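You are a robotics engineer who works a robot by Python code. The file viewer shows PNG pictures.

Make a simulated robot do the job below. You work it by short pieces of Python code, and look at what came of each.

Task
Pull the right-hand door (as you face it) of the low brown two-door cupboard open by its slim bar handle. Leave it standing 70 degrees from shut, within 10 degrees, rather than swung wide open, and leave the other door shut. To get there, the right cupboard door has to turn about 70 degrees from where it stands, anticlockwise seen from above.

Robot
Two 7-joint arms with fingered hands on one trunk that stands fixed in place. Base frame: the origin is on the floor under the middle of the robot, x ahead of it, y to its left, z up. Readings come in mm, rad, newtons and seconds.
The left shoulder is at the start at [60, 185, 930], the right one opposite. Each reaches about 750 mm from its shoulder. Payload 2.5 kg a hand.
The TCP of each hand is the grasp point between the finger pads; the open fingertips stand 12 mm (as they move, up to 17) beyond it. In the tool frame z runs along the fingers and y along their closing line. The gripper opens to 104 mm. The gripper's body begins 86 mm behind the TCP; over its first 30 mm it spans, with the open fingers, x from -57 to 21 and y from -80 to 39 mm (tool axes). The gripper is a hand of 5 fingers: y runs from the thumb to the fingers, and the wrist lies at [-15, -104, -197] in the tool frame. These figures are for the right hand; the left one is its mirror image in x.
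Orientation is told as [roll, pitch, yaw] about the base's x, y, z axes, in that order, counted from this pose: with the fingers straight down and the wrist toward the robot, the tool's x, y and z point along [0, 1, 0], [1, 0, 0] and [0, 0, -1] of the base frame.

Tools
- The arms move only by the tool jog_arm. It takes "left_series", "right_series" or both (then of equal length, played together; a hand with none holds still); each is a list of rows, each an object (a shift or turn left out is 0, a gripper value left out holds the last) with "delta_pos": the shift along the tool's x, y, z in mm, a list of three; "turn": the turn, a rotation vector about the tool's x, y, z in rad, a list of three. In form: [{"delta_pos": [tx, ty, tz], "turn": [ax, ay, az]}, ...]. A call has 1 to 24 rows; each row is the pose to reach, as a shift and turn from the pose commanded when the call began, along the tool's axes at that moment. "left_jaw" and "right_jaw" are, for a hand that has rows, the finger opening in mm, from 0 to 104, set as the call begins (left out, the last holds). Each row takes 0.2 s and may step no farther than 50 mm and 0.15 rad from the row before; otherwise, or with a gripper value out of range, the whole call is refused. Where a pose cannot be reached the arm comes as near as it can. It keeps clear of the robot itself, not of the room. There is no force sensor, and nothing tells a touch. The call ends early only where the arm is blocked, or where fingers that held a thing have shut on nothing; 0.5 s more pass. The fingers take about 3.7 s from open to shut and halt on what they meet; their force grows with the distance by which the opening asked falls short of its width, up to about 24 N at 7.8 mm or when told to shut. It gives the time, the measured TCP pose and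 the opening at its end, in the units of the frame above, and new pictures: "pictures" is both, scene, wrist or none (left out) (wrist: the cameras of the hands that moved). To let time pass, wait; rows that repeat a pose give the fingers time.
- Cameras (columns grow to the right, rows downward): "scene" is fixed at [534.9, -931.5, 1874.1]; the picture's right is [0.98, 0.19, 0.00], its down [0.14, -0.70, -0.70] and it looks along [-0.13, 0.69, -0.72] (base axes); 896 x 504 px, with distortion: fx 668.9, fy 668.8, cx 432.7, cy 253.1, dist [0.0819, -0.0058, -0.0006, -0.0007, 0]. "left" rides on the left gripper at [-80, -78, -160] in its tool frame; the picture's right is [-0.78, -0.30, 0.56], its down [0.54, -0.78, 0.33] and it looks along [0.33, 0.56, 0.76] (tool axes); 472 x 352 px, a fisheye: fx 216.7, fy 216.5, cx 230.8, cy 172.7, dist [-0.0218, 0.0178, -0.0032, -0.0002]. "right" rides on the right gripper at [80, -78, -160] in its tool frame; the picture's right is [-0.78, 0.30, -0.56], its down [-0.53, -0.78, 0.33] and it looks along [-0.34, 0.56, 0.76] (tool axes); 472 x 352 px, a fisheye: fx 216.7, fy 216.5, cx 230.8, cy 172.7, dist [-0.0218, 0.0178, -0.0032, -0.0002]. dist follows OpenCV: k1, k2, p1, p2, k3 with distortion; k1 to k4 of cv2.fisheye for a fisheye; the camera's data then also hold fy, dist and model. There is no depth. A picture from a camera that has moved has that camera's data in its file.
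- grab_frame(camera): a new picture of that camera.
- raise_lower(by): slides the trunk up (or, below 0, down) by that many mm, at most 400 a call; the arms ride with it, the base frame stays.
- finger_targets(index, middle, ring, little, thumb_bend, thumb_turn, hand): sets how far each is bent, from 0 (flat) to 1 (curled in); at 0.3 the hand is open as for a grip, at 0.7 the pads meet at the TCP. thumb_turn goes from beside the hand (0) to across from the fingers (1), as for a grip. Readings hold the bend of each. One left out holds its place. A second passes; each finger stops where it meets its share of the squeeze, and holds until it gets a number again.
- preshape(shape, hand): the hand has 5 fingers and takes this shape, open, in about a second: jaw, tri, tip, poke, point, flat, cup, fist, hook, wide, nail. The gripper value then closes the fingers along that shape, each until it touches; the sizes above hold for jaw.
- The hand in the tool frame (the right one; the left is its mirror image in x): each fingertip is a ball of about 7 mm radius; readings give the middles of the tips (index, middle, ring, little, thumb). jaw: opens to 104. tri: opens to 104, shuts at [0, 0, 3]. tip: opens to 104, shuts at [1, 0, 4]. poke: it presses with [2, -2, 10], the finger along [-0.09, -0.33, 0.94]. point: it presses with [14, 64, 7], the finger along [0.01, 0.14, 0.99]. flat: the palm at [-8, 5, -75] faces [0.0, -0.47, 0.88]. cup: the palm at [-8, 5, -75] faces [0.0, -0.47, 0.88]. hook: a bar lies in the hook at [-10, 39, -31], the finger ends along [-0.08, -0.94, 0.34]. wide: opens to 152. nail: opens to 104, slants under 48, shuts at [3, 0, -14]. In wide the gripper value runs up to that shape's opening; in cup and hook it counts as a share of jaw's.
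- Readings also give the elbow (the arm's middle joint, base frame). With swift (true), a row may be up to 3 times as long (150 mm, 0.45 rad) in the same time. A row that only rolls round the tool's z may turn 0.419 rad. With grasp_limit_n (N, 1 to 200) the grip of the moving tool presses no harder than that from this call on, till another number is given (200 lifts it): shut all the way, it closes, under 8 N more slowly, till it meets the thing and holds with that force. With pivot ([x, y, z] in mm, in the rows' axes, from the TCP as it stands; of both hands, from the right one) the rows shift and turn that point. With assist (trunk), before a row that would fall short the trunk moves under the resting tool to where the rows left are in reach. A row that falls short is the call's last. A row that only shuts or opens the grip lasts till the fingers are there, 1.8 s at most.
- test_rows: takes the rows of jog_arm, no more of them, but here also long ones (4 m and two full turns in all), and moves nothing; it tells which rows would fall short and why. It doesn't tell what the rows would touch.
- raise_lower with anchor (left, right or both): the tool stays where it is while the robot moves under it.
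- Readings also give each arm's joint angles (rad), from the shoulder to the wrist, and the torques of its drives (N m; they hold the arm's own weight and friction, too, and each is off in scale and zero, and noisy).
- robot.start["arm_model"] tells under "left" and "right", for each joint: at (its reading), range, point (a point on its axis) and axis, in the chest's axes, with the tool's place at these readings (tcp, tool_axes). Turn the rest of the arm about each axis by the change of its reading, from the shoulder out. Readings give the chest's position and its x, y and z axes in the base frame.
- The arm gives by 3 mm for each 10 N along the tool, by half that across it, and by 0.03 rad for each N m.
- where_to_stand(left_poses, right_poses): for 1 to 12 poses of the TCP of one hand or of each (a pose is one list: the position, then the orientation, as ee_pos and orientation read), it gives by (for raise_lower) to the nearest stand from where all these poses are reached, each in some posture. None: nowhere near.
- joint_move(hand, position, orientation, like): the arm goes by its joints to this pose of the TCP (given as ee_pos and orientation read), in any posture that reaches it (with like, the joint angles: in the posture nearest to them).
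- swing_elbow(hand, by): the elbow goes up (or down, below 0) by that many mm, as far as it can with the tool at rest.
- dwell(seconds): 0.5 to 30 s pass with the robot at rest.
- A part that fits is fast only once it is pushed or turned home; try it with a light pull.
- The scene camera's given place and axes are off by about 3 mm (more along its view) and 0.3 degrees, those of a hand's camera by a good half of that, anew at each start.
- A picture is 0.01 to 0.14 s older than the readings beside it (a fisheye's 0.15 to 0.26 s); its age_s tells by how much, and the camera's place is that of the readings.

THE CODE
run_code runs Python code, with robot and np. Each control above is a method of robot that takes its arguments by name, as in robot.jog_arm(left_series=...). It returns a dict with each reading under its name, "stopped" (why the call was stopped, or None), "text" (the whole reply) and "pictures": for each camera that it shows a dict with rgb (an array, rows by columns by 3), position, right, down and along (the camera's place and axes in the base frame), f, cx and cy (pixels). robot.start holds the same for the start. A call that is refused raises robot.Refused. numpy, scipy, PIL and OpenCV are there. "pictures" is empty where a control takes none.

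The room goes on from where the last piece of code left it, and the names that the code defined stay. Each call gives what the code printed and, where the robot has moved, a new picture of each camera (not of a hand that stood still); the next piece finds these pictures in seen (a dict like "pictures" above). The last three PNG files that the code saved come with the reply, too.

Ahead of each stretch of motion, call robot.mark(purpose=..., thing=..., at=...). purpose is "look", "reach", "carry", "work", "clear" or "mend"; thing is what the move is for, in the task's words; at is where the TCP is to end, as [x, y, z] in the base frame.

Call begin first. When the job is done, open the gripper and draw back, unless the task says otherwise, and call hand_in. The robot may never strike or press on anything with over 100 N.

Request:
begin()

```text
The code runs in /workdir/runs/start0.
time_s: 0.0
left_ee_pos: [389.7, 362.7, 890.8]
left_orientation: [-0.002, 0.0, 0.0]
left_finger_gap: 103.7
left_shape: jaw
left_bend: [0.3, 0.3, 0.3, 0.3, 0.3, 0.97]
left_fingertips: [[-6.0, 57.6, 2.6], [11.3, 58.9, 3.9], [28.2, 60.0, 0.0], [42.4, 56.8, -18.7], [0.1, -59.2, 2.3]]
left_joint angles: [0.258, 1.677, 0.291, 1.925, 1.628, -1.442, 0.387]
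left_joint torques: [3.7, 8.08, 5.92, -1.25, -0.37, 0.72, 0.01]
left_elbow: [70.1, 453.1, 970.5]
right_ee_pos: [477.1, -39.4, 787.6]
right_orientation: [0.001, 0.002, 0.001]
right_finger_gap: 103.8
right_shape: jaw
right_bend: [0.3, 0.3, 0.3, 0.3, 0.3, 0.97]
right_fingertips: [[5.5, 58.3, 3.1], [-11.6, 58.5, 3.3], [-28.0, 58.7, 0.1], [-43.1, 56.6, -19.2], [0.0, -58.6, 1.9]]
right_joint angles: [1.52, 0.492, -1.3, 1.892, -2.175, 1.665, -1.857]
right_joint torques: [9.93, 0.48, 4.95, -0.28, -0.8, -0.21, 0.07]
right_elbow: [304.7, -296.8, 924.8]
trunk travel left (down, up): [-485.0, 365.0]
chest position: [3.5, 2.2, 928.6]
chest axes: [[1.0, 0.0002, -0.0032], [-0.0002, 1.0, -0.0015], [0.0032, 0.0015, 1.0]]
at 0 s; pictures: scene, right, left
```

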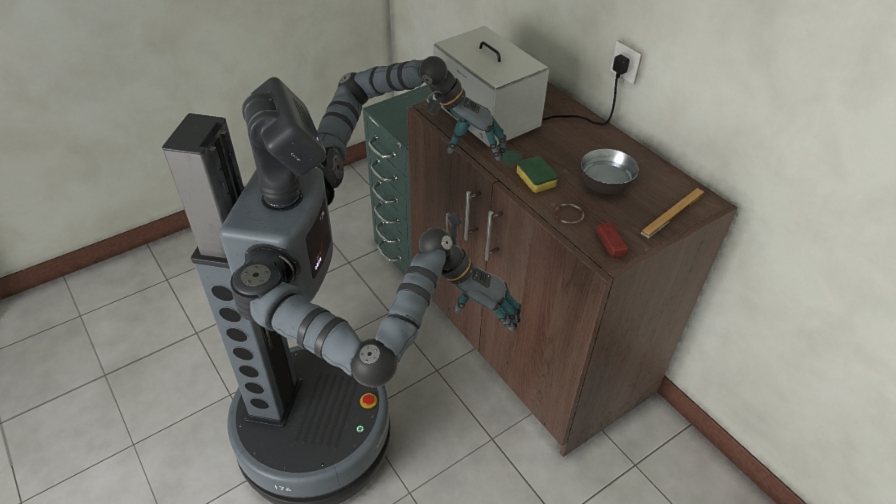

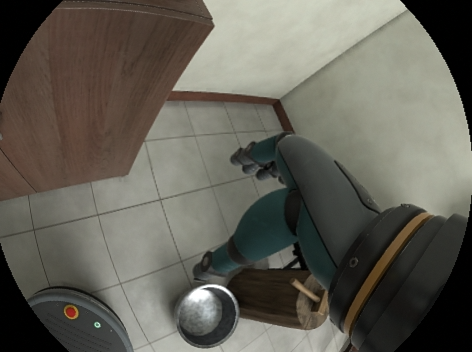

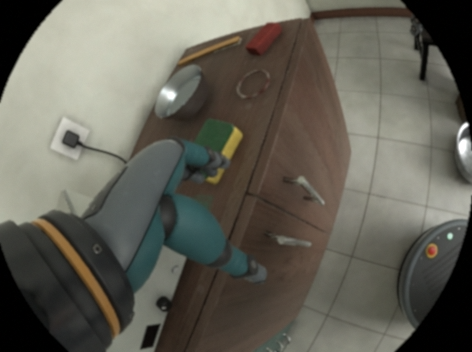

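```python
from PIL import Image
import cv2, json
st=robot.start
print(st.keys())
for k,p in st['pictures'].items():
    print(k,{a:(b if a!='rgb' else b.shape) for a,b in p.items()})
print(json.dumps(st['arm_model'],default=lambda o:np.array(o).tolist()))
def crop(p,box,s,name):
    im=Image.fromarray(p['rgb']).crop(box)
    im=im.resize((im.width*s,im.height*s),Image.BICUBIC)
    im.save(name)
P0=st['pictures']
crop(P0['scene'],(400,150,560,290),7,'a.png')
crop(P0['left'],(220,130,380,290),6,'b.png')
crop(P0['scene'],(460,180,760,480),3,'c.png')
```

```text
dict_keys(['stopped', 'text', 'time_s', 'left_ee_pos', 'left_orientation', 'left_finger_gap', 'left_shape', 'left_bend', 'left_fingertips', 'left_joint angles', 'left_joint torques', 'left_elbow', 'right_ee_pos', 'right_orientation', 'right_finger_gap', 'right_shape', 'right_bend', 'right_fingertips', 'right_joint angles', 'right_joint torques', 'right_elbow', 'trunk travel left (down, up)', 'chest position', 'chest axes', 'pictures', 'arm_model'])
scene {'position': array([ 534.9, -931.5, 1874.1]), 'right': array([0.9817, 0.1906, 0.    ]), 'down': array([ 0.1365, -0.7029, -0.6981]), 'along': array([-0.1331,  0.6853, -0.716 ]), 'f': 668.9, 'cx': 432.7, 'cy': 253.1, 'fy': 668.8, 'dist': array([ 0.0819, -0.0058, -0.0006, -0.0007,  0.    ]), 'model': 'radial', 'age_s': 0.063, 'rgb': (504, 896, 3)}
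right {'position': array([397.3,  40.4, 949. ]), 'right': array([ 0.2966, -0.7758,  0.5569]), 'down': array([-0.7769, -0.5351, -0.3318]), 'along': array([ 0.5555, -0.3343, -0.7614]), 'f': 216.7, 'cx': 230.8, 'cy': 172.7, 'fy': 216.5, 'dist': array([-0.0218,  0.0178, -0.0032, -0.0002]), 'model': 'fisheye', 'age_s': 0.235, 'rgb': (352, 472, 3)}
left {'position': array([ 313. ,  282.9, 1051. ]), 'right': array([-0.2959, -0.7772, -0.5553]), 'down': array([-0.7782,  0.5333, -0.3317]), 'along': array([ 0.554 ,  0.3339, -0.7626]), 'f': 216.7, 'cx': 230.8, 'cy': 172.7, 'fy': 216.5, 'dist': array([-0.0218,  0.0178, -0.0032, -0.0002]), 'model': 'fisheye', 'age_s': 0.23, 'rgb': (352, 472, 3)}
{"left": {"at": [0.25761, 1.67796, 0.29112, 1.92562, 1.62822, -1.44182, 0.38781], "range": [[-1.15192, 2.96706], [-0.40143, 2.56563], [-2.56563, 2.56563], [0.03491, 2.51327], [-2.86234, 2.86234], [-2.00713, 2.00713], [-3.00197, 3.00197]], "point": [[57.0, 123.4, 0.3], [57.0, 183.6, 0.4], [54.8, 264.1, 8.9], [66.6, 451.3, 39.2], [138.0, 439.2, 81.8], [278.2, 374.2, 160.5], [311.5, 374.3, 116.7]], "axis": [[0.0, -1.0, -0.0015], [0.9662, -0.0004, 0.2578], [0.0276, -0.9941, -0.1049], [0.5228, 0.1038, -0.8461], [-0.8085, 0.3749, -0.4536], [-0.2997, -0.9257, -0.231], [-0.6062, -0.0022, 0.7953]], "slides": [false, false, false, false, false, false, false], "tcp": [383.7, 359.6, -36.2], "tool_axes": [[-0.0012, 1.0, 0.0018], [1.0, 0.0012, 0.0055], [0.0055, 0.0018, -1.0]]}, "right": {"at": [1.51966, 0.49236, -1.30044, 1.89229, -2.17503, 1.66487, -1.85703], "range": [[-1.15192, 2.96706], [-0.40143, 2.56563], [-2.56563, 2.56563], [0.03491, 2.51327], [-2.86234, 2.86234], [-2.00713, 2.00713], [-3.00197, 3.00197]], "point": [[57.0, -126.2, 0.0], [57.0, -186.4, -0.1], [128.3, -224.7, -3.6], [304.0, -297.1, -6.8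], [337.2, -222.8, 14.1], [366.0, -57.2, 57.0], [399.3, -57.1, 13.2]], "axis": [[0.0, -1.0, -0.0015], [-0.0479, 0.0015, -0.9989], [0.8802, -0.4726, -0.0429], [-0.08, -0.2369, 0.9682], [0.1658, 0.9547, 0.2473], [-0.7635, 0.2829, -0.5805], [0.6058, 0.0024, -0.7956]], "slides": [false, false, false, false, false, false, false], "tcp": [471.4, -41.7, -139.7], "tool_axes": [[-0.0009, 1.0, 0.0023], [1.0, 0.0009, 0.005], [0.005, 0.0023, -1.0]]}}
at 0 s; pictures: a.png, b.png, c.png
```

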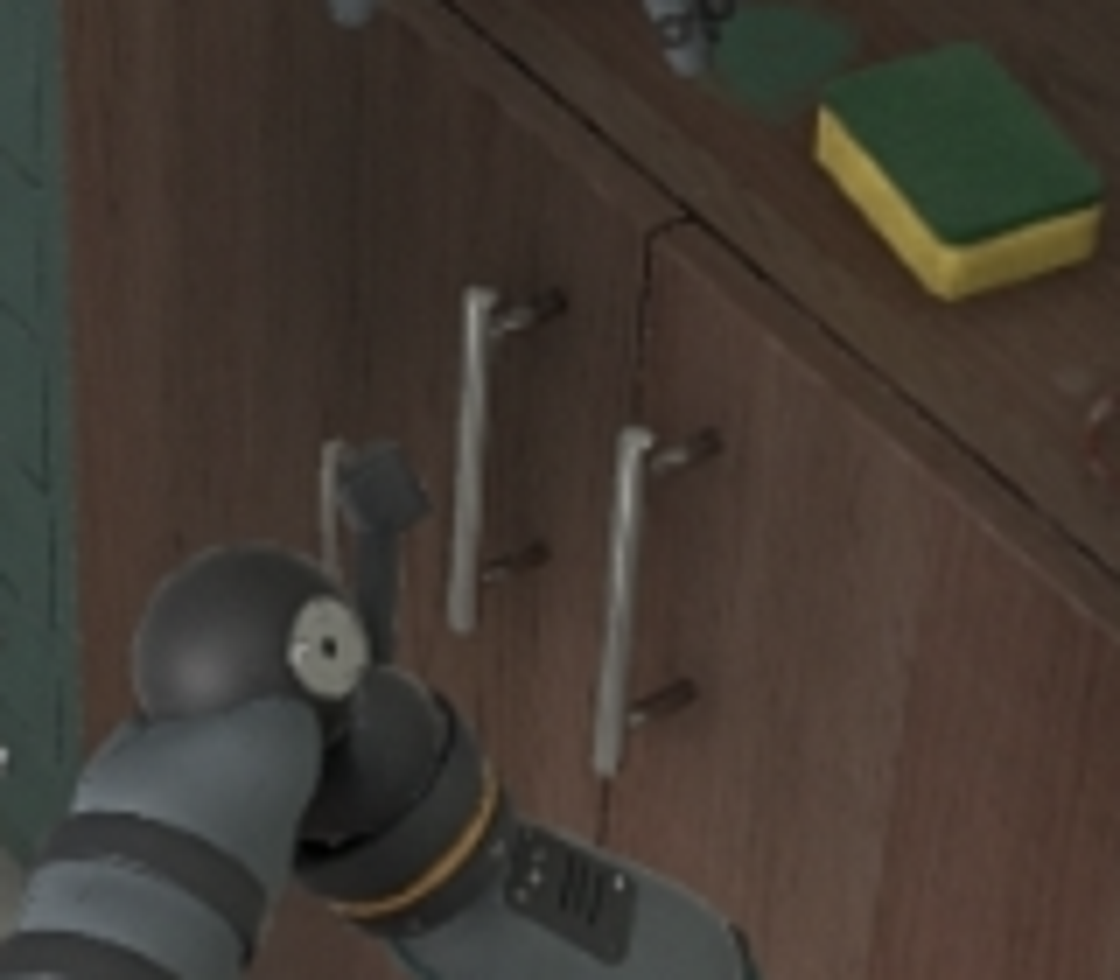

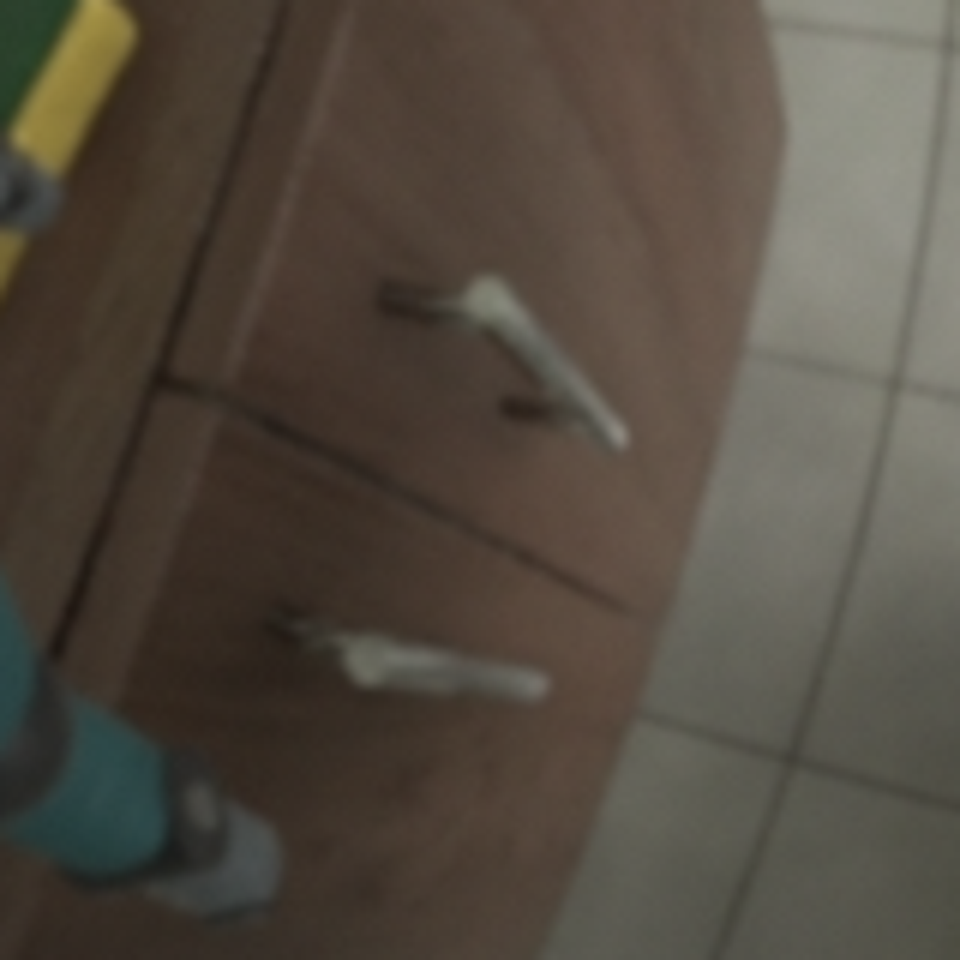

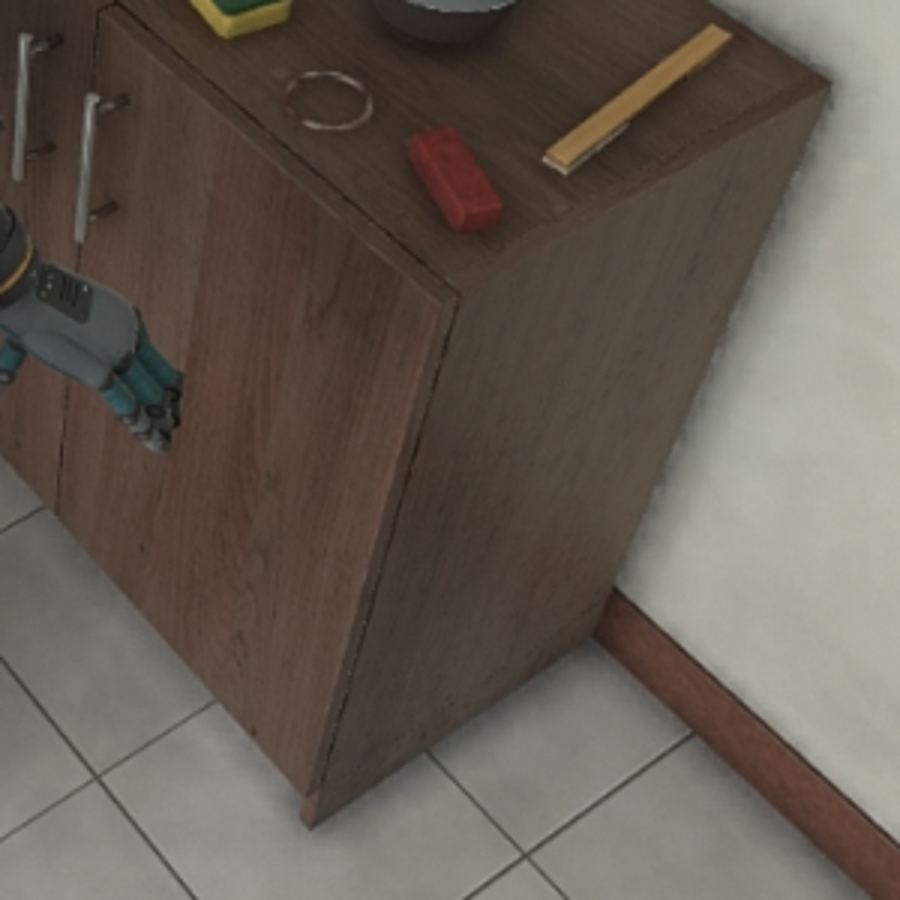

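```python
def K(p): return np.array([[p['f'],0,p['cx']],[0,p['fy'],p['cy']],[0,0,1.]])
def Rc(p): return np.array([p['right'],p['down'],p['along']]).T
def ray(p,uv):
    pts=np.array([[uv]],float)
    if p['model']=='fisheye': n=cv2.fisheye.undistortPoints(pts,K(p),np.array(p['dist'],float))
    else: n=cv2.undistortPoints(pts,K(p),np.array(p['dist'],float))
    d=Rc(p)@np.array([*n[0,0],1]); return np.array(p['position'],float),d/np.linalg.norm(d)
def proj(p,X):
    X=np.atleast_2d(np.array(X,float)); c=(X-p['position'])@Rc(p)
    if p['model']=='fisheye':
        r=np.hypot(c[:,0],c[:,1]); th=np.arctan2(r,c[:,2]); k=p['dist']
        td=th*(1+k[0]*th**2+k[1]*th**4+k[2]*th**6+k[3]*th**8)
        return np.c_[p['cx']+p['f']*td*c[:,0]/r,p['cy']+p['fy']*td*c[:,1]/r]
    return cv2.projectPoints(c,np.zeros(3),np.zeros(3),K(p),np.array(p['dist'],float))[0][:,0]
def tri(*rs):
    A=np.zeros((3,3));b=np.zeros(3)
    for o,d in rs:
        M=np.eye(3)-np.outer(d,d);A+=M;b+=M@o
    X=np.linalg.solve(A,b)
    return X.round(1),[round(float(np.linalg.norm(np.cross(X-o,d))),1) for o,d in rs]
def onz(r,z):
    o,d=r; return (o+d*(z-o[2])/d[2]).round(1)
def un(box,s,u,v): return (box[0]+(u+.5)/s-.5,box[1]+(v+.5)/s-.5)
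S=lambda u,v: ray(P0['scene'],un((400,150),7,u,v))
L=lambda u,v: ray(P0['left'],un((220,130),6,u,v))
C=lambda u,v: ray(P0['scene'],un((460,180),3,u,v))
print('R top',tri(S(636,437),L(485,297)))
print('R bot',tri(S(605,770),L(620,440)))
print('L top',tri(S(481,295),L(368,662)))
print('L bot',tri(S(461,626),L(540,684)))
print('R post top',tri(S(714,440),L(385,297)))
print('R post bot',tri(S(688,690),L(505,405)))
print('L post top',tri(S(558,300),L(275,622)))
print('seam back',tri(S(692,216),L(160,380)))
print('seam front',tri(S(650,238),L(225,397)))
print('floor corner',onz(C(311,829),0),onz(C(596,637),0))
for z in (780,800,820): print(z,onz(C(459,294),z),onz(C(444,303),z),onz(C(830,84),z),onz(S(692,216),z),onz(S(650,238),z))
crop(P0['left'],(250,0,370,120),8,'a.png')
crop(P0['right'],(0,0,240,210),4,'b.png')
crop(P0['scene'],(580,250,640,310),14,'c.png')
```

```text
R top (array([443. , 309.5, 755.2]), [3.3, 3.3])
R bot (array([441.9, 307.3, 585.3]), [2.9, 2.9])
L top (array([376.9, 375.4, 754.7]), [2.9, 2.9])
L bot (array([376.3, 372.8, 586.4]), [3.2, 3.2])
R post top (array([468.6, 335.5, 735. ]), [2.8, 2.8])
R post bot (array([469.1, 336.1, 606.1]), [3.6, 3.6])
L post top (array([402.6, 400.4, 735.8]), [3.0, 3.0])
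seam back (array([449.6, 380.4, 799.6]), [2.1, 2.1])
seam front (array([436.9, 367.4, 798.5]), [2.8, 2.8])
floor corner [733.  102.8   0. ] [1019.8  386.8    0. ]
780 [733.5 117.  780. ] [723.  105.9 780. ] [1019.6  404.5  780. ] [446.7 401.7 780. ] [433.4 386.5 780. ]
800 [729.9  97.8 800. ] [719.5  86.9 800. ] [1010.7  380.1  800. ] [448.4 377.4 800. ] [435.2 362.4 800. ]
820 [726.3  78.6 820. ] [716.1  68.  820. ] [1001.9  355.7  820. ] [450. 353. 820.] [437.1 338.3 820. ]
at 0 s; pictures: a.png, b.png, c.png
```

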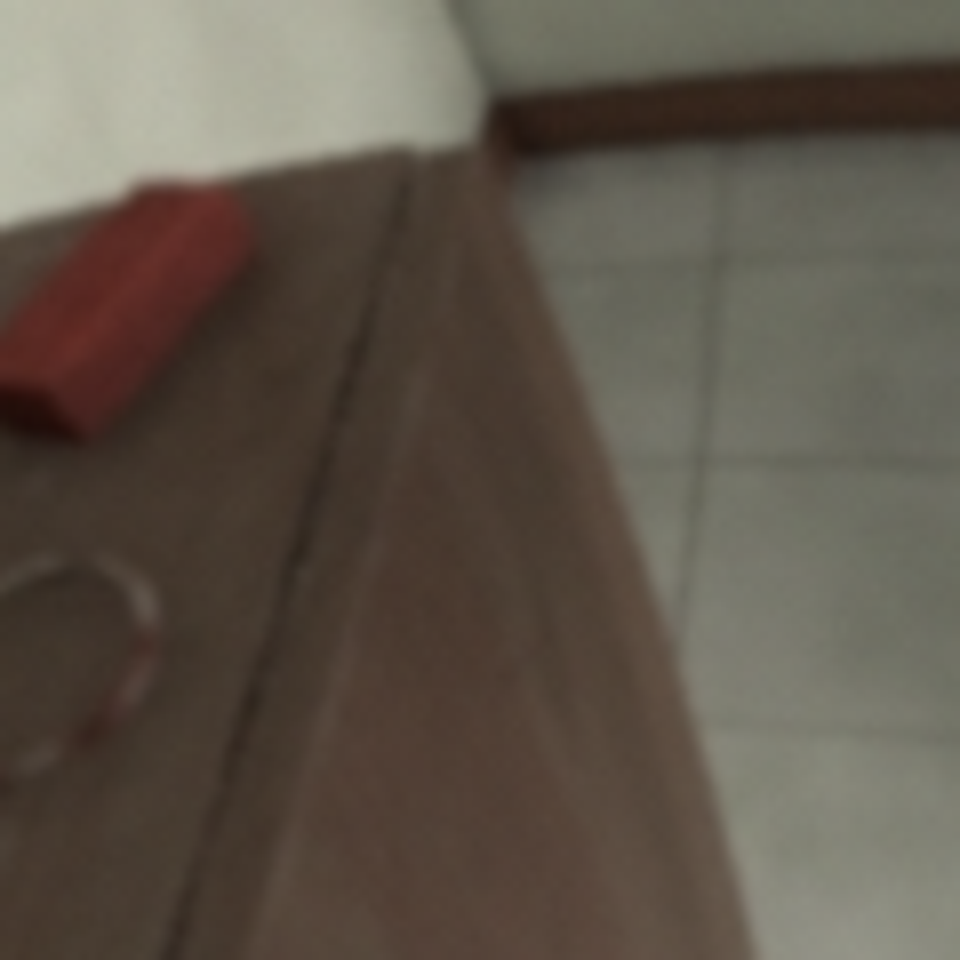

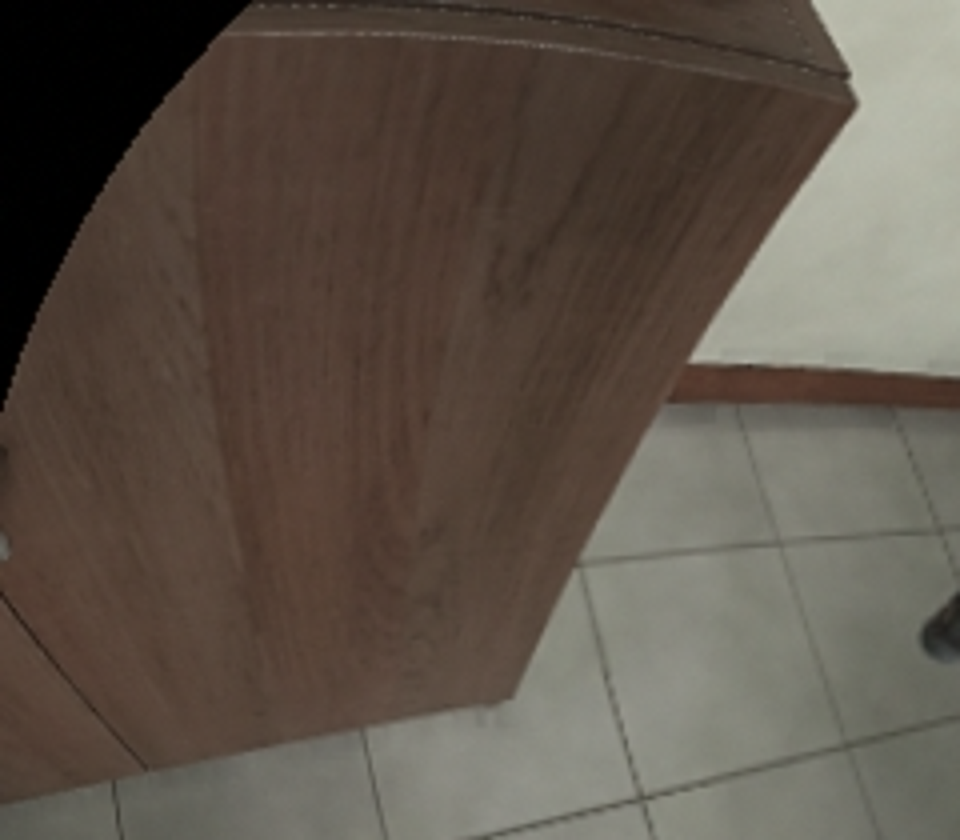

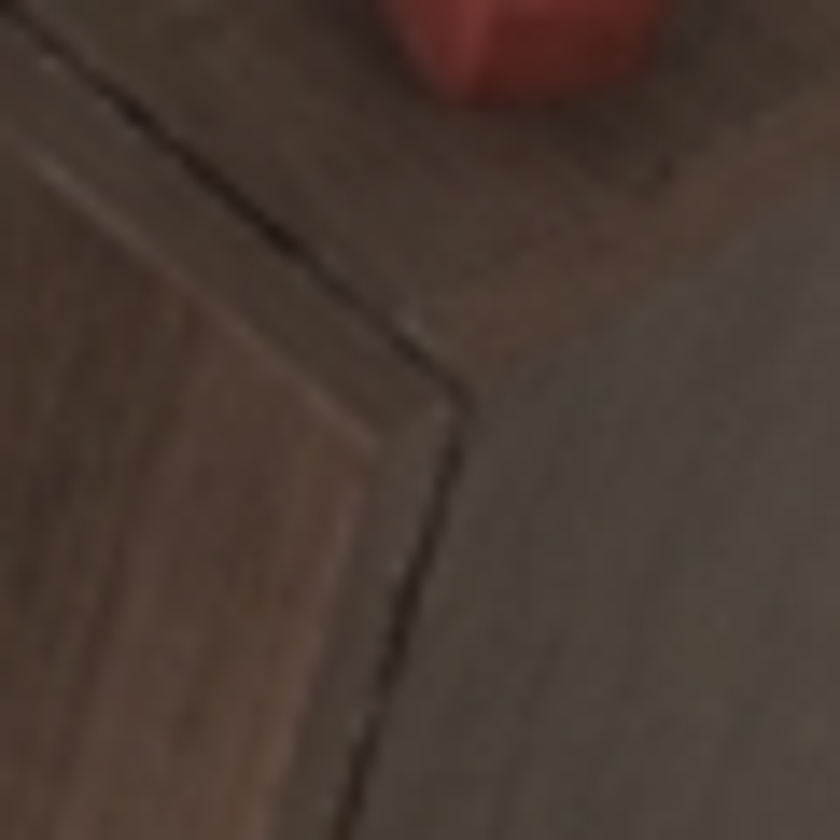

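```python
from scipy.spatial.transform import Rotation as Rot, Slerp
S2=lambda u,v: ray(P0['scene'],un((580,250),14,u,v))
L2=lambda u,v: ray(P0['left'],un((250,0),8,u,v))
R2=lambda u,v: ray(P0['right'],un((0,0),4,u,v))
print('door front top corner',tri(S2(380,445),R2(858,102),L2(478,152)),tri(R2(858,102),L2(478,152)))
print('carcass corner',tri(S2(470,392),R2(851,75),L2(416,148)),tri(R2(851,75),L2(416,148)))
print('door bottom corner',tri(C(303,795),R2(513,698)))
print('seam bottom',tri(C(55,513),R2(148,769)))
for uv in [(240,34),(500,42),(700,70),(858,102)]: print(onz(R2(*uv),798))
R0=np.array([[0,1,0],[1,0,0],[0,0,-1.]]).T
def Rof(o): return Rot.from_euler('xyz',o).as_matrix()@R0
def oof(R): return Rot.from_matrix(R@R0.T).as_euler('xyz')
def Rh(a,p=0):
    a=np.radians(a);p=np.radians(p)
    z=np.array([np.cos(a)*np.cos(p),np.sin(a)*np.cos(p),-np.sin(p)]);y=np.array([np.sin(a),-np.cos(a),0]);return np.array([np.cross(y,z),y,z]).T
def rows(p0,Rr,poses):
    return [{'delta_pos':(Rr.T@(np.array(p)-p0)).tolist(),'turn':Rot.from_matrix(Rr.T@R).as_rotvec().tolist()} for p,R in poses]
pc=np.array(st['right_ee_pos']);Rcur=Rof(st['right_orientation'])
for a in (45,60,70,75,80,90):
    R=Rh(a);g=np.array([442.5,308.5,700])+7*R[:,2]
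    r=robot.test_rows(right_series=rows(pc,Rcur,[(g-70*R[:,2],R),(g,R)]))
    print(a,r['text'])
    r=robot.where_to_stand(right_poses=[[*g,*oof(R)]]);print('   ',r['text'])
```

```text
door front top corner (array([720.3,  91.2, 795.5]), [2.5, 3.8, 3.2]) (array([726. ,  91.2, 793.5]), [2.9, 2.9])
carcass corner (array([733.3, 102.4, 798.4]), [2.6, 3.4, 3.0]) (array([740. , 102.4, 796.1]), [2.3, 2.3])
door bottom corner (array([717.8,  89.8,  89.3]), [4.0, 4.0])
seam bottom (array([437.7, 372. ,  88.4]), [5.4, 5.4])
[561.8 247.3 798. ]
[620.6 187.2 798. ]
[671.5 136.4 798. ]
[723.   89.8 798. ]
45 right hand would fall short: row 1, 2 (row 1: the arm would meet the robot's body; short by 78.0 mm and 0.401 rad; no clear posture reaches the last pose from here; with assist the robot looks for a place from which the rows are in reach)
right fingertips at the last pose, as now bent (base frame): [[489.0, 274.0, 706.0], [491.0, 274.0, 689.0], [488.0, 271.0, 672.0], [473.0, 259.0, 657.0], [406.0, 356.0, 700.0]]
    by: None
60 right hand would fall short: row 1, 2 (row 1: the arm would meet the robot's body; short by 110.0 mm and 0.576 rad; no clear posture reaches the last pose from here; it does with the tool turned by [0.0, 0.0, 0.524] rad about the base axes; with assist the robot looks for a place from which the rows are in reach)
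right fingertips at the last pose, as now bent (base frame): [[496.0, 287.0, 706.0], [498.0, 288.0, 689.0], [496.0, 284.0, 672.0], [485.0, 269.0, 657.0], [394.0, 345.0, 700.0]]
    by: None
70 right hand would fall short: row 1, 2 (row 1: joint 5 at its end (1 is at the shoulder); short by 144.0 mm and 0.75 rad; the last pose is in reach with the trunk moved by -200.0 mm; with assist the robot looks for a place from which the rows are in reach)
right fingertips at the last pose, as now bent (base frame): [[499.0, 297.0, 706.0], [500.0, 298.0, 689.0], [499.0, 294.0, 672.0], [491.0, 277.0, 657.0], [389.0, 336.0, 700.0]]
    by: -400.0
75 right hand would fall short: row 1, 2 (row 1: joint 5 at its end (1 is at the shoulder); short by 135.0 mm and 0.716 rad; the last pose is in reach with the trunk moved by -50.0 mm; with assist the robot looks for a place from which the rows are in reach)
right fingertips at the last pose, as now bent (base frame): [[500.0, 302.0, 706.0], [501.0, 303.0, 689.0], [500.0, 299.0, 672.0], [493.0, 281.0, 657.0], [386.0, 332.0, 700.0]]
    by: -200.0
80 right hand would fall short: row 1, 2 (row 1: joint 5 at its end (1 is at the shoulder); short by 124.0 mm and 0.646 rad; the last pose is in reach with the trunk moved by -50.0 mm; with assist the robot looks for a place from which the rows are in reach)
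right fingertips at the last pose, as now bent (base frame): [[500.0, 307.0, 706.0], [501.0, 308.0, 689.0], [500.0, 304.0, 672.0], [495.0, 286.0, 657.0], [385.0, 327.0, 700.0]]
    by: -200.0
90 right hand would fall short: row 2 (row 2: the arm would meet the robot's body; short by 54.0 mm and 0.0 rad; the last pose is in reach with the trunk moved by -50.0 mm; with assist the robot looks for a place from which the rows are in reach)
right fingertips at the last pose, as now bent (base frame): [[499.0, 318.0, 706.0], [500.0, 319.0, 689.0], [500.0, 315.0, 672.0], [498.0, 296.0, 657.0], [382.0, 317.0, 700.0]]
    by: -200.0
at 0 s; pictures: scene
```

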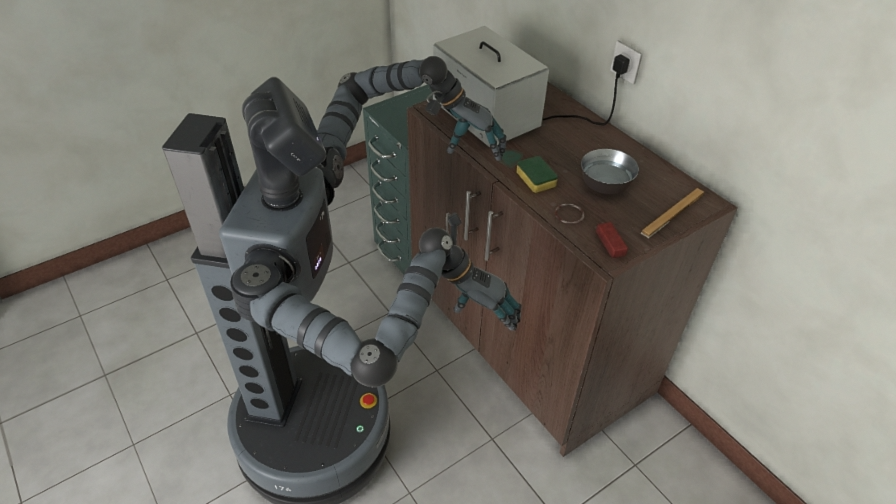

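```python
from scipy.optimize import least_squares
AM=st['arm_model'];CH=np.array(st['chest position']);CA=np.array(st['chest axes']).T
def fk(h,q,dz=0):
    m=AM[h];R=np.eye(3);t=np.zeros(3);pts=[]
    for i in range(7):
        p=np.array(m['point'][i]);a=np.array(m['axis'][i]);a=a/np.linalg.norm(a)
        pts.append(R@p+t)
        Ri=Rot.from_rotvec(a*(q[i]-m['at'][i])).as_matrix()
        t=t+R@(p-Ri@p);R=R@Ri
    o=CH+[0,0,dz]
    return CA@(R@np.array(m['tcp'])+t)+o,CA@R@np.array(m['tool_axes']).T,np.array(pts)@CA.T+o
for h in ('left','right'):
    p,R,pts=fk(h,st[h+'_joint angles']);print(p.round(1),oof(R).round(3),pts.round(0).tolist(),(R.T@(pts[5]-p)).round(0))
def ik(h,p,R,q0,dz=0,w=1.0):
    rg=np.array(AM[h]['range']);q0=np.clip(q0,rg[:,0]+.031,rg[:,1]-.031)
    def f(q):
        a,B,_=fk(h,q,dz);return np.r_[a-p,200*Rot.from_matrix(B@R.T).as_rotvec(),w*(q-q0)]
    s=least_squares(f,q0,bounds=(rg[:,0]+.03,rg[:,1]-.03),max_nfev=60)
    return s.x,np.linalg.norm(s.fun[:6])
H=np.array([721.,89.,0]);B0=np.array([443.,308.5,700])
def bar(th,H=H,B0=B0): return H+Rot.from_euler('z',th,degrees=True).apply(B0-H)
for dz in (0,-50,-100,-200):
  for a in (70,80,90):
    R=Rh(a);g=B0+7*R[:,2]
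    for q0 in ([1,0,-1.3,1.2,-2.5,.3,-2.5],[1,0,-1.3,1.2,1,-.3,0]):
        q,e=ik('right',g,R,np.array(q0),dz)
        print(dz,a,q.round(2),round(e,1),fk('right',q,dz)[2][[3,5]].round(0).tolist())
for th in (0,20,35,50,70): print(th,bar(th).round(0))
```

```text
[387.1 361.9 890.6] [-0.    -0.003  0.001] [[60.0, 126.0, 929.0], [60.0, 186.0, 929.0], [58.0, 266.0, 937.0], [70.0, 454.0, 967.0], [142.0, 442.0, 1009.0], [282.0, 377.0, 1088.0], [315.0, 377.0, 1044.0]] [  15. -104. -197.]
[474.5 -39.5 787.7] [ 0.001 -0.002  0.001] [[61.0, -124.0, 929.0], [61.0, -184.0, 929.0], [132.0, -222.0, 925.0], [308.0, -295.0, 921.0], [341.0, -220.0, 942.0], [370.0, -55.0, 985.0], [403.0, -55.0, 941.0]] [ -15. -104. -197.]
0 70 [ 0.64 -0.33 -1.44  1.01 -1.09 -0.77 -2.97] 0.1 [[212.0, -77.0, 731.0], [280.0, 165.0, 685.0]]
0 70 [ 0.49 -0.37 -1.21  1.01  1.84  0.62  0.08] 0.0 [[182.0, -69.0, 716.0], [280.0, 165.0, 685.0]]
0 80 [ 0.39 -0.37 -0.94  1.02 -1.62 -0.24 -2.97] 3.5 [[166.0, -71.0, 706.0], [308.0, 140.0, 680.0]]
0 80 [ 0.39 -0.37 -0.94  1.05  1.68  0.24  0.01] 0.0 [[165.0, -72.0, 705.0], [307.0, 139.0, 685.0]]
0 90 [ 0.47 -0.32 -0.92  1.02 -2.25 -0.03 -2.27] 0.0 [[186.0, -85.0, 710.0], [339.0, 118.0, 685.0]]
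0 90 [ 0.51 -0.29 -1.    1.02  1.41  0.08  0.45] 0.0 [[195.0, -92.0, 713.0], [338.0, 118.0, 685.0]]
-50 70 [ 0.28 -0.37 -0.73  1.24 -2.83  0.03 -1.97] 55.4 [[142.0, -74.0, 645.0], [321.0, 108.0, 656.0]]
-50 70 [ 0.48 -0.37 -1.13  1.2   2.07  0.63 -0.26] 0.0 [[180.0, -69.0, 665.0], [280.0, 165.0, 685.0]]
-50 80 [ 0.34 -0.37 -0.76  1.23 -2.83  0.12 -1.9 ] 27.1 [[157.0, -73.0, 651.0], [330.0, 114.0, 672.0]]
-50 80 [ 0.62 -0.25 -1.22  1.24  2.28  0.51 -0.23] 0.0 [[216.0, -100.0, 674.0], [307.0, 139.0, 685.0]]
-50 90 [ 0.41 -0.37 -0.78  1.21 -2.73  0.2  -1.93] 0.0 [[171.0, -73.0, 658.0], [339.0, 118.0, 685.0]]
-50 90 [ 0.82 -0.15 -1.38  1.21  2.32  0.37  0.03] 0.0 [[257.0, -124.0, 702.0], [339.0, 118.0, 685.0]]
-100 70 [ 0.34 -0.37 -0.72  1.35 -2.83  0.17 -1.92] 64.3 [[156.0, -74.0, 601.0], [334.0, 104.0, 650.0]]
-100 70 [ 0.56 -0.37 -1.14  1.34  2.3   0.74 -0.47] 0.0 [[197.0, -69.0, 625.0], [280.0, 165.0, 685.0]]
-100 80 [ 0.41 -0.37 -0.75  1.34 -2.83  0.27 -1.84] 35.1 [[172.0, -74.0, 608.0], [341.0, 109.0, 668.0]]
-100 80 [ 0.79 -0.22 -1.29  1.37  2.54  0.66 -0.33] 0.0 [[248.0, -107.0, 649.0], [307.0, 139.0, 685.0]]
-100 90 [ 0.47 -0.37 -0.78  1.34 -2.83  0.35 -1.78] 5.0 [[184.0, -73.0, 615.0], [344.0, 114.0, 683.0]]
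-100 90 [ 0.47 -0.37 -0.8   1.35  0.18 -0.36  1.5 ] 0.1 [[184.0, -73.0, 615.0], [339.0, 118.0, 685.0]]
-200 70 [ 0.65 -0.37 -0.71  1.46 -2.83  0.54 -1.66] 79.4 [[222.0, -74.0, 541.0], [364.0, 97.0, 668.0]]
-200 70 [ 0.91 -0.37 -1.2   1.48  2.68  1.04 -0.54] 0.0 [[259.0, -69.0, 585.0], [280.0, 165.0, 685.0]]
-200 80 [ 0.7  -0.37 -0.75  1.46 -2.83  0.6  -1.59] 47.1 [[230.0, -74.0, 549.0], [361.0, 103.0, 680.0]]
-200 80 [ 0.75 -0.37 -0.99  1.52 -0.28 -0.78  2.22] 0.0 [[236.0, -71.0, 557.0], [307.0, 139.0, 685.0]]
-200 90 [ 0.72 -0.37 -0.78  1.46 -2.83  0.61 -1.55] 14.6 [[233.0, -73.0, 552.0], [356.0, 109.0, 684.0]]
-200 90 [ 0.72 -0.37 -0.84  1.49  0.1  -0.64  1.8 ] 0.0 [[232.0, -72.0, 551.0], [339.0, 118.0, 685.0]]
0 [443. 308. 700.]
20 [385. 200. 700.]
35 [367. 109. 700.]
50 [374.  17. 700.]
70 [420. -97. 700.]
at 0 s; pictures: none, as the robot has not moved
```

```python
def plan(a0,a1,z,p=0,dep=6):
    R=Rh(a0,p);B=np.array([443.,308.5,z]);g=B+dep*R[:,2]
    pre=g-70*R[:,2]
    sl=Slerp([0,1],Rot.from_matrix([Rcur,R]))
    ps=[(pc+(pre-pc)*t,sl(t).as_matrix()) for t in (.25,.5,.75,1)]+[(g,R)]
    for th in range(10,71,10):
        R=Rh(a0+(a1-a0)*th/70,p);ps.append((bar(th,B0=B)+dep*R[:,2],R))
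    ps.append((ps[-1][0]-80*R[:,2],R))
    return ps
for z in (710,760,800,850):
  for p in (0,12):
    for a0 in (80,88):
        r=robot.test_rows(right_series=rows(pc,Rcur,plan(a0,105,z,p)))
        print(z,p,a0,r['text'].split('\n')[0])
print(r.keys())
```

```text
710 0 80 right hand would fall short: row 3, 4, 5, 6, 7, 8 (row 3: joint 5 at its end (1 is at the shoulder); short by 45.0 mm and 0.244 rad; another posture of the arm reaches the last pose; with assist the robot looks for a place from which the rows are in reach)
710 0 88 right hand would fall short: row 5, 6 (row 5: the arm would meet the robot's body; short by 64.0 mm and 0.0 rad; another posture of the arm reaches the last pose; with assist the robot looks for a place from which the rows are in reach)
710 12 80 right hand would fall short: row 3, 4, 5, 6, 7, 8, 9, 10 (row 3: joint 5 at its end (1 is at the shoulder); short by 22.0 mm and 0.105 rad; another posture of the arm reaches the last pose; with assist the robot looks for a place from which the rows are in reach)
710 12 88 right hand would fall short: row 4, 5, 6 (row 4: joint 5 at its end (1 is at the shoulder); short by 63.0 mm and 0.279 rad; another posture of the arm reaches the last pose; with assist the robot looks for a place from which the rows are in reach)
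760 0 80 right hand would fall short: row 3, 4, 5, 6, 7, 8 (row 3: joint 5 at its end (1 is at the shoulder); short by 32.0 mm and 0.175 rad; another posture of the arm reaches the last pose; with assist the robot looks for a place from which the rows are in reach)
760 0 88 right hand would fall short: row 4, 5, 6 (row 4: the arm would meet the robot's body; short by 5.0 mm and 0.017 rad; another posture of the arm reaches the last pose; with assist the robot looks for a place from which the rows are in reach)
760 12 80 right hand would fall short: row 3, 4, 5, 6, 7, 8, 9, 10 (row 3: joint 5 at its end (1 is at the shoulder); short by 6.0 mm and 0.035 rad; another posture of the arm reaches the last pose; with assist the robot looks for a place from which the rows are in reach)
760 12 88 right hand would fall short: row 4, 5, 6, 7 (row 4: joint 5 at its end (1 is at the shoulder); short by 47.0 mm and 0.209 rad; another posture of the arm reaches the last pose; with assist the robot looks for a place from which the rows are in reach)
800 0 80 right hand would fall short: row 3, 4, 5, 6, 7, 8 (row 3: joint 5 at its end (1 is at the shoulder); short by 21.0 mm and 0.122 rad; another posture of the arm reaches the last pose; with assist the robot looks for a place from which the rows are in reach)
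800 0 88 right hand would fall short: row 4, 5, 6 (row 4: the arm would meet the robot's body; short by 19.0 mm and 0.105 rad; another posture of the arm reaches the last pose; with assist the robot looks for a place from which the rows are in reach)
800 12 80 right hand would fall short: row 4, 5, 6, 7, 8, 9, 10 (row 4: joint 5 at its end (1 is at the shoulder); short by 61.0 mm and 0.279 rad; another posture of the arm reaches the last pose; with assist the robot looks for a place from which the rows are in reach)
800 12 88 right hand would fall short: row 4, 5, 6, 7 (row 4: joint 5 at its end (1 is at the shoulder); short by 35.0 mm and 0.157 rad; another posture of the arm reaches the last pose; with assist the robot looks for a place from which the rows are in reach)
850 0 80 right hand would fall short: row 3, 4, 5, 6, 7, 8 (row 3: joint 5 at its end (1 is at the shoulder); short by 6.0 mm and 0.035 rad; another posture of the arm reaches the last pose; with assist the robot looks for a place from which the rows are in reach)
850 0 88 right hand would fall short: row 4, 5, 6, 7 (row 4: the arm would meet the robot's body; short by 29.0 mm and 0.14 rad; another posture of the arm reaches the last pose; with assist the robot looks for a place from which the rows are in reach)
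850 12 80 right hand would fall short: row 4, 5, 6, 7, 8, 9, 10 (row 4: joint 5 at its end (1 is at the shoulder); short by 42.0 mm and 0.192 rad; another posture of the arm reaches the last pose; with assist the robot looks for a place from which the rows are in reach)
850 12 88 right hand would fall short: row 4, 5, 6, 7 (row 4: joint 5 at its end (1 is at the shoulder); short by 17.0 mm and 0.087 rad; another posture of the arm reaches the last pose; with assist the robot looks for a place from which the rows are in reach)
dict_keys(['stopped', 'text', 'right hand would fall short', 'right fingertips at the last pose, as now bent (base frame)', 'pictures'])
at 0 s; pictures: scene
```

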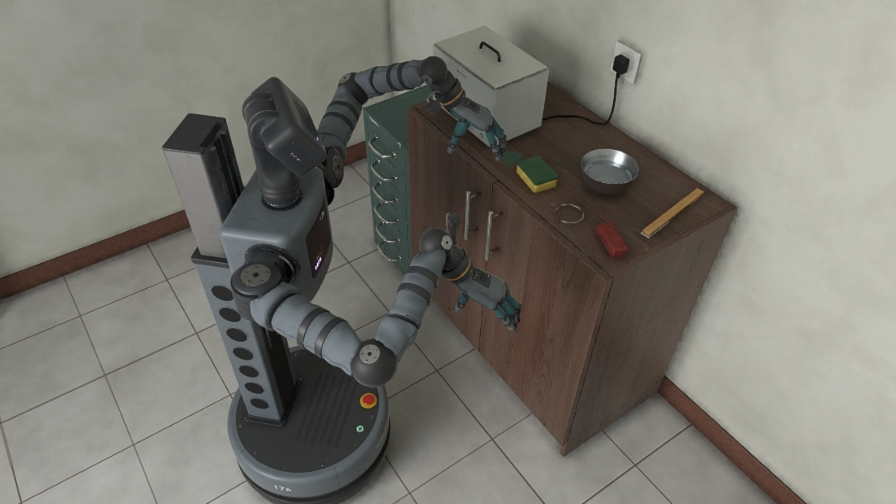

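```python
def ik_free(p,R,q0,dz,ez):
    def f(q):
        a,B,pts=fk('right',q,dz);return np.r_[a-p,200*Rot.from_matrix(B@R.T).as_rotvec(),0.3*(pts[3,2]-(929+dz+ez))]
    s=least_squares(f,q0,max_nfev=80);return s.x,np.linalg.norm(s.fun)
wrap=lambda x:(x+np.pi)%(2*np.pi)-np.pi
for dz in (-100,-200):
  for ez in (-180,-120,-60,0):
    print('dz',dz,'elbow',ez)
    q=np.array([1,0,-1.3,1.2,2.3,.6,0])
    for i,(p,R) in enumerate(plan(85,100,700)):
        if i not in (3,4,6,7,8,9,11,12): continue
        q,e=ik_free(p,R,q,dz,ez)
        a=wrap(q.copy())
        if a[5]<0: a[4:]=wrap(np.array([a[4]+np.pi,-a[5],a[6]+np.pi]))
        print('  ',i,a.round(2),wrap(np.array([a[4]+np.pi,-a[5],a[6]+np.pi])).round(2),round(e,1),fk('right',q,dz)[2][3].round(0))
for a0 in (80,85,90):
  for z in (700,750,800,850,900):
    ps=plan(a0,100,z)[3:]
    print(a0,z,robot.where_to_stand(right_poses=[[*p,*oof(R)] for p,R in ps])['text'])
```

```text
dz -100 elbow -180
   3 [ 0.83  0.09 -1.32  1.68  2.69  0.61 -0.34] [-0.45 -0.61  2.8 ] 0.0 [ 263. -190.  649.]
   4 [ 0.79 -0.18 -1.26  1.37  2.63  0.54 -0.4 ] [-0.51 -0.54  2.74] 0.0 [ 251. -116.  649.]
   6 [ 0.81  0.29 -1.4   1.96  2.7   0.65 -0.32] [-0.45 -0.65  2.82] 0.0 [ 255. -242.  649.]
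   7 [ 0.72  0.52 -1.31  2.15  2.76  0.53 -0.39] [-0.39 -0.53  2.75] 0.0 [ 225. -303.  649.]
   8 [ 0.52  0.73 -1.06  2.24  3.07  0.3  -0.7 ] [-0.07 -0.3   2.44] 0.0 [ 175. -352.  649.]
   9 [ 0.26  0.84 -0.68  2.22 -1.83  0.22 -2.05] [ 1.31 -0.22  1.09] 0.0 [ 125. -376.  649.]
   11 [ 0.16  0.83 -0.22  1.87 -0.92  0.75 -2.86] [ 2.22 -0.75  0.28] 0.0 [ 109. -381.  649.]
   12 [ 0.16  0.81 -0.01  1.63 -0.86  1.06 -2.92] [ 2.28 -1.06  0.22] 0.0 [ 111. -381.  649.]
dz -100 elbow -120
   3 [ 1.12  0.12 -1.63  1.68  2.62  0.75  0.09] [-0.52 -0.75 -3.06] 0.0 [ 303. -197.  709.]
   4 [ 1.1  -0.14 -1.61  1.37  2.61  0.7   0.09] [-0.53 -0.7  -3.05] 0.0 [ 296. -126.  709.]
   6 [ 1.11  0.3  -1.69  1.96  2.58  0.8   0.08] [-0.56 -0.8  -3.06] 0.0 [ 296. -244.  709.]
   7 [ 1.06  0.55 -1.66  2.15  2.51  0.68  0.08] [-0.63 -0.68 -3.06] 0.0 [ 269. -308.  709.]
   8 [ 0.92  0.82 -1.5   2.24  2.43  0.43  0.12] [-0.71 -0.43 -3.02] 0.0 [ 220. -368.  709.]
   9 [ 0.66  1.02 -1.16  2.22  2.04  0.1   0.51] [-1.1  -0.1  -2.64] 0.0 [ 163. -405.  709.]
   11 [ 0.36  1.1  -0.61  1.87 -0.39  0.56  3.03] [ 2.75 -0.56 -0.11] 0.0 [ 123. -419.  709.]
   12 [ 0.27  1.1  -0.39  1.63 -0.41  0.88  3.06] [ 2.73 -0.88 -0.08] 0.0 [ 112. -422.  709.]
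dz -100 elbow -60
   3 [ 1.37  0.07 -1.91  1.68  2.63  0.89  0.41] [-0.51 -0.89 -2.73] 0.0 [ 325. -184.  769.]
   4 [ 1.37 -0.19 -1.91  1.38  2.69  0.84  0.44] [-0.46 -0.84 -2.7 ] 0.0 [ 315. -114.  769.]
   6 [ 1.37  0.23 -1.95  1.96  2.56  0.95  0.38] [-0.59 -0.95 -2.76] 0.0 [ 321. -227.  769.]
   7 [ 1.36  0.48 -1.98  2.15  2.42  0.86  0.4 ] [-0.72 -0.86 -2.74] 0.0 [ 301. -293.  769.]
   8 [ 1.31  0.78 -1.94  2.24  2.22  0.65  0.51] [-0.92 -0.65 -2.64] 0.0 [ 258. -360.  769.]
   9 [ 1.2   1.05 -1.78  2.22  1.78  0.38  0.91] [-1.36 -0.38 -2.23] 0.0 [ 200. -408.  769.]
   11 [ 0.92  1.25 -1.34  1.87  0.25  0.54  2.51] [-2.89 -0.54 -0.64] 0.0 [ 146. -434.  769.]
   12 [ 0.76  1.3  -1.11  1.63  0.08  0.83  2.7 ] [-3.06 -0.83 -0.44] 0.0 [ 129. -439.  769.]
dz -100 elbow 0
   3 [ 1.61 -0.05 -2.17  1.68  2.69  1.02  0.72] [-0.45 -1.02 -2.42] 0.0 [ 330. -154.  829.]
   4 [ 1.62 -0.32 -2.2   1.38  2.81  0.95  0.79] [-0.33 -0.95 -2.35] 0.0 [312. -84. 829.]
   6 [ 1.62  0.1  -2.19  1.96  2.59  1.11  0.66] [-0.55 -1.11 -2.48] 0.0 [ 331. -194.  829.]
   7 [ 1.62  0.34 -2.25  2.15  2.41  1.06  0.67] [-0.73 -1.06 -2.47] 0.0 [ 321. -259.  829.]
   8 [ 1.63  0.62 -2.31  2.24  2.17  0.9   0.76] [-0.97 -0.9  -2.38] 0.0 [ 289. -330.  829.]
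   9 [ 1.65  0.91 -2.33  2.22  1.8   0.67  1.04] [-1.34 -0.67 -2.11] 0.0 [ 238. -389.  829.]
   11 [ 1.68  1.18 -2.28  1.87  0.8   0.69  2.08] [-2.34 -0.69 -1.06] 0.0 [ 179. -428.  829.]
   12 [ 1.71  1.26 -2.3   1.63  0.56  0.92  2.35] [-2.58 -0.92 -0.79] 0.0 [ 159. -436.  829.]
dz -200 elbow -180
   3 [ 0.8  -0.06 -1.    1.82  3.13  0.8  -0.94] [-0.01 -0.8   2.2 ] 0.0 [ 261. -152.  549.]
   4 [ 0.69 -0.39 -0.88  1.52  3.04  0.69 -1.18] [-0.1  -0.69  1.96] 0.0 [226. -67. 549.]
   6 [ 0.81  0.15 -1.07  2.11 -3.1   0.87 -0.84] [ 0.04 -0.87  2.3 ] 0.0 [ 262. -206.  549.]
   7 [ 0.76  0.38 -0.99  2.3  -2.94  0.81 -0.9 ] [ 0.2  -0.81  2.25] 0.0 [ 245. -269.  549.]
   8 [ 0.62  0.6  -0.77  2.4  -2.62  0.68 -1.11] [ 0.52 -0.68  2.03] 0.0 [ 207. -325.  549.]
   9 [ 0.43  0.74 -0.45  2.38 -2.06  0.6  -1.57] [ 1.08 -0.6   1.57] 0.0 [ 162. -359.  549.]
   11 [ 0.33  0.76 -0.02  2.01 -1.22  0.91 -2.33] [ 1.92 -0.91  0.81] 0.0 [ 143. -369.  549.]
   12 [ 0.35  0.73  0.18  1.76 -1.11  1.2  -2.47] [ 2.03 -1.2   0.67] 0.0 [ 148. -367.  549.]
dz -200 elbow -120
   3 [ 1.09  0.08 -1.28  1.82  3.05  0.81 -0.47] [-0.09 -0.81  2.67] 0.0 [ 303. -187.  609.]
   4 [ 1.07 -0.19 -1.25  1.52  2.99  0.75 -0.51] [-0.16 -0.75  2.63] 0.0 [ 294. -115.  609.]
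   6 [ 1.09  0.25 -1.32  2.11  3.08  0.87 -0.44] [-0.06 -0.87  2.7 ] 0.0 [ 298. -233.  609.]
   7 [ 1.04  0.5  -1.25  2.3  -3.12  0.78 -0.48] [ 0.02 -0.78  2.66] 0.0 [ 275. -298.  609.]
   8 [ 0.91  0.77 -1.08  2.4  -2.91  0.57 -0.64] [ 0.23 -0.57  2.5 ] 0.0 [ 229. -359.  609.]
   9 [ 0.67  0.97 -0.76  2.38 -2.29  0.35 -1.2 ] [ 0.85 -0.35  1.94] 0.0 [ 174. -399.  609.]
   11 [ 0.41  1.05 -0.3   2.01 -0.87  0.63 -2.56] [ 2.27 -0.63  0.59] 0.0 [ 133. -416.  609.]
   12 [ 0.33  1.06 -0.09  1.76 -0.71  0.92 -2.71] [ 2.43 -0.92  0.43] 0.0 [ 122. -419.  609.]
dz -200 elbow -60
   3 [ 1.34  0.12 -1.52  1.82  3.    0.84 -0.11] [-0.14 -0.84  3.04] 0.0 [ 324. -198.  669.]
   4 [ 1.34 -0.13 -1.51  1.52  2.99  0.8  -0.11] [-0.16 -0.8   3.03] 0.0 [ 319. -128.  669.]
   6 [ 1.34  0.29 -1.54  2.11  3.    0.9  -0.1 ] [-0.15 -0.9   3.04] 0.0 [ 318. -242.  669.]
   7 [ 1.32  0.55 -1.52  2.3   3.    0.79 -0.11] [-0.14 -0.79  3.03] 0.0 [ 294. -308.  669.]
   8 [ 1.25  0.84 -1.44  2.4   3.04  0.55 -0.15] [-0.1  -0.55  2.99] 0.0 [ 246. -373.  669.]
   9 [ 1.08  1.1  -1.23  2.38 -3.    0.22 -0.38] [ 0.14 -0.22  2.76] 0.0 [ 185. -417.  669.]
   11 [ 0.73  1.27 -0.77  2.01 -0.36  0.47 -2.97] [ 2.78 -0.47  0.17] 0.0 [ 133. -438.  669.]
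   12 [ 0.53  1.31 -0.51  1.76 -0.29  0.79 -3.03] [ 2.85 -0.79  0.11] 0.0 [ 116. -442.  669.]
dz -200 elbow 0
   3 [ 1.59  0.11 -1.75  1.82  2.97  0.88  0.22] [-0.17 -0.88 -2.92] 0.0 [ 331. -194.  729.]
   4 [ 1.59 -0.15 -1.75  1.52  3.01  0.84  0.24] [-0.14 -0.84 -2.9 ] 0.0 [ 325. -125.  729.]
   6 [ 1.59  0.27 -1.76  2.11  2.94  0.94  0.21] [-0.21 -0.94 -2.93] 0.0 [ 326. -237.  729.]
   7 [ 1.59  0.53 -1.79  2.3   2.87  0.84  0.22] [-0.27 -0.84 -2.92] 0.0 [ 304. -304.  729.]
   8 [ 1.6   0.83 -1.81  2.4   2.76  0.61  0.28] [-0.39 -0.61 -2.86] 0.0 [ 257. -370.  729.]
   9 [ 1.61  1.11 -1.82  2.38  2.43  0.3   0.58] [-0.71 -0.3  -2.56] 0.0 [ 197. -418.  729.]
   11 [ 1.64  1.35 -1.81  2.01  0.28  0.46  2.76] [-2.86 -0.46 -0.38] 0.0 [ 140. -443.  729.]
   12 [ 1.67  1.42 -1.84  1.76  0.16  0.77  2.89] [-2.98 -0.77 -0.25] 0.0 [ 121. -448.  729.]
80 700 by: -200.0
80 750 by: -100.0
80 800 by: -100.0
80 850 by: 0.0
80 900 by: 0.0
85 700 by: -100.0
85 750 by: -200.0
85 800 by: 0.0
85 850 by: -100.0
85 900 by: 0.0
90 700 by: -200.0
90 750 by: -100.0
90 800 by: -100.0
90 850 by: 0.0
90 900 by: 0.0
at 0 s; pictures: scene
```

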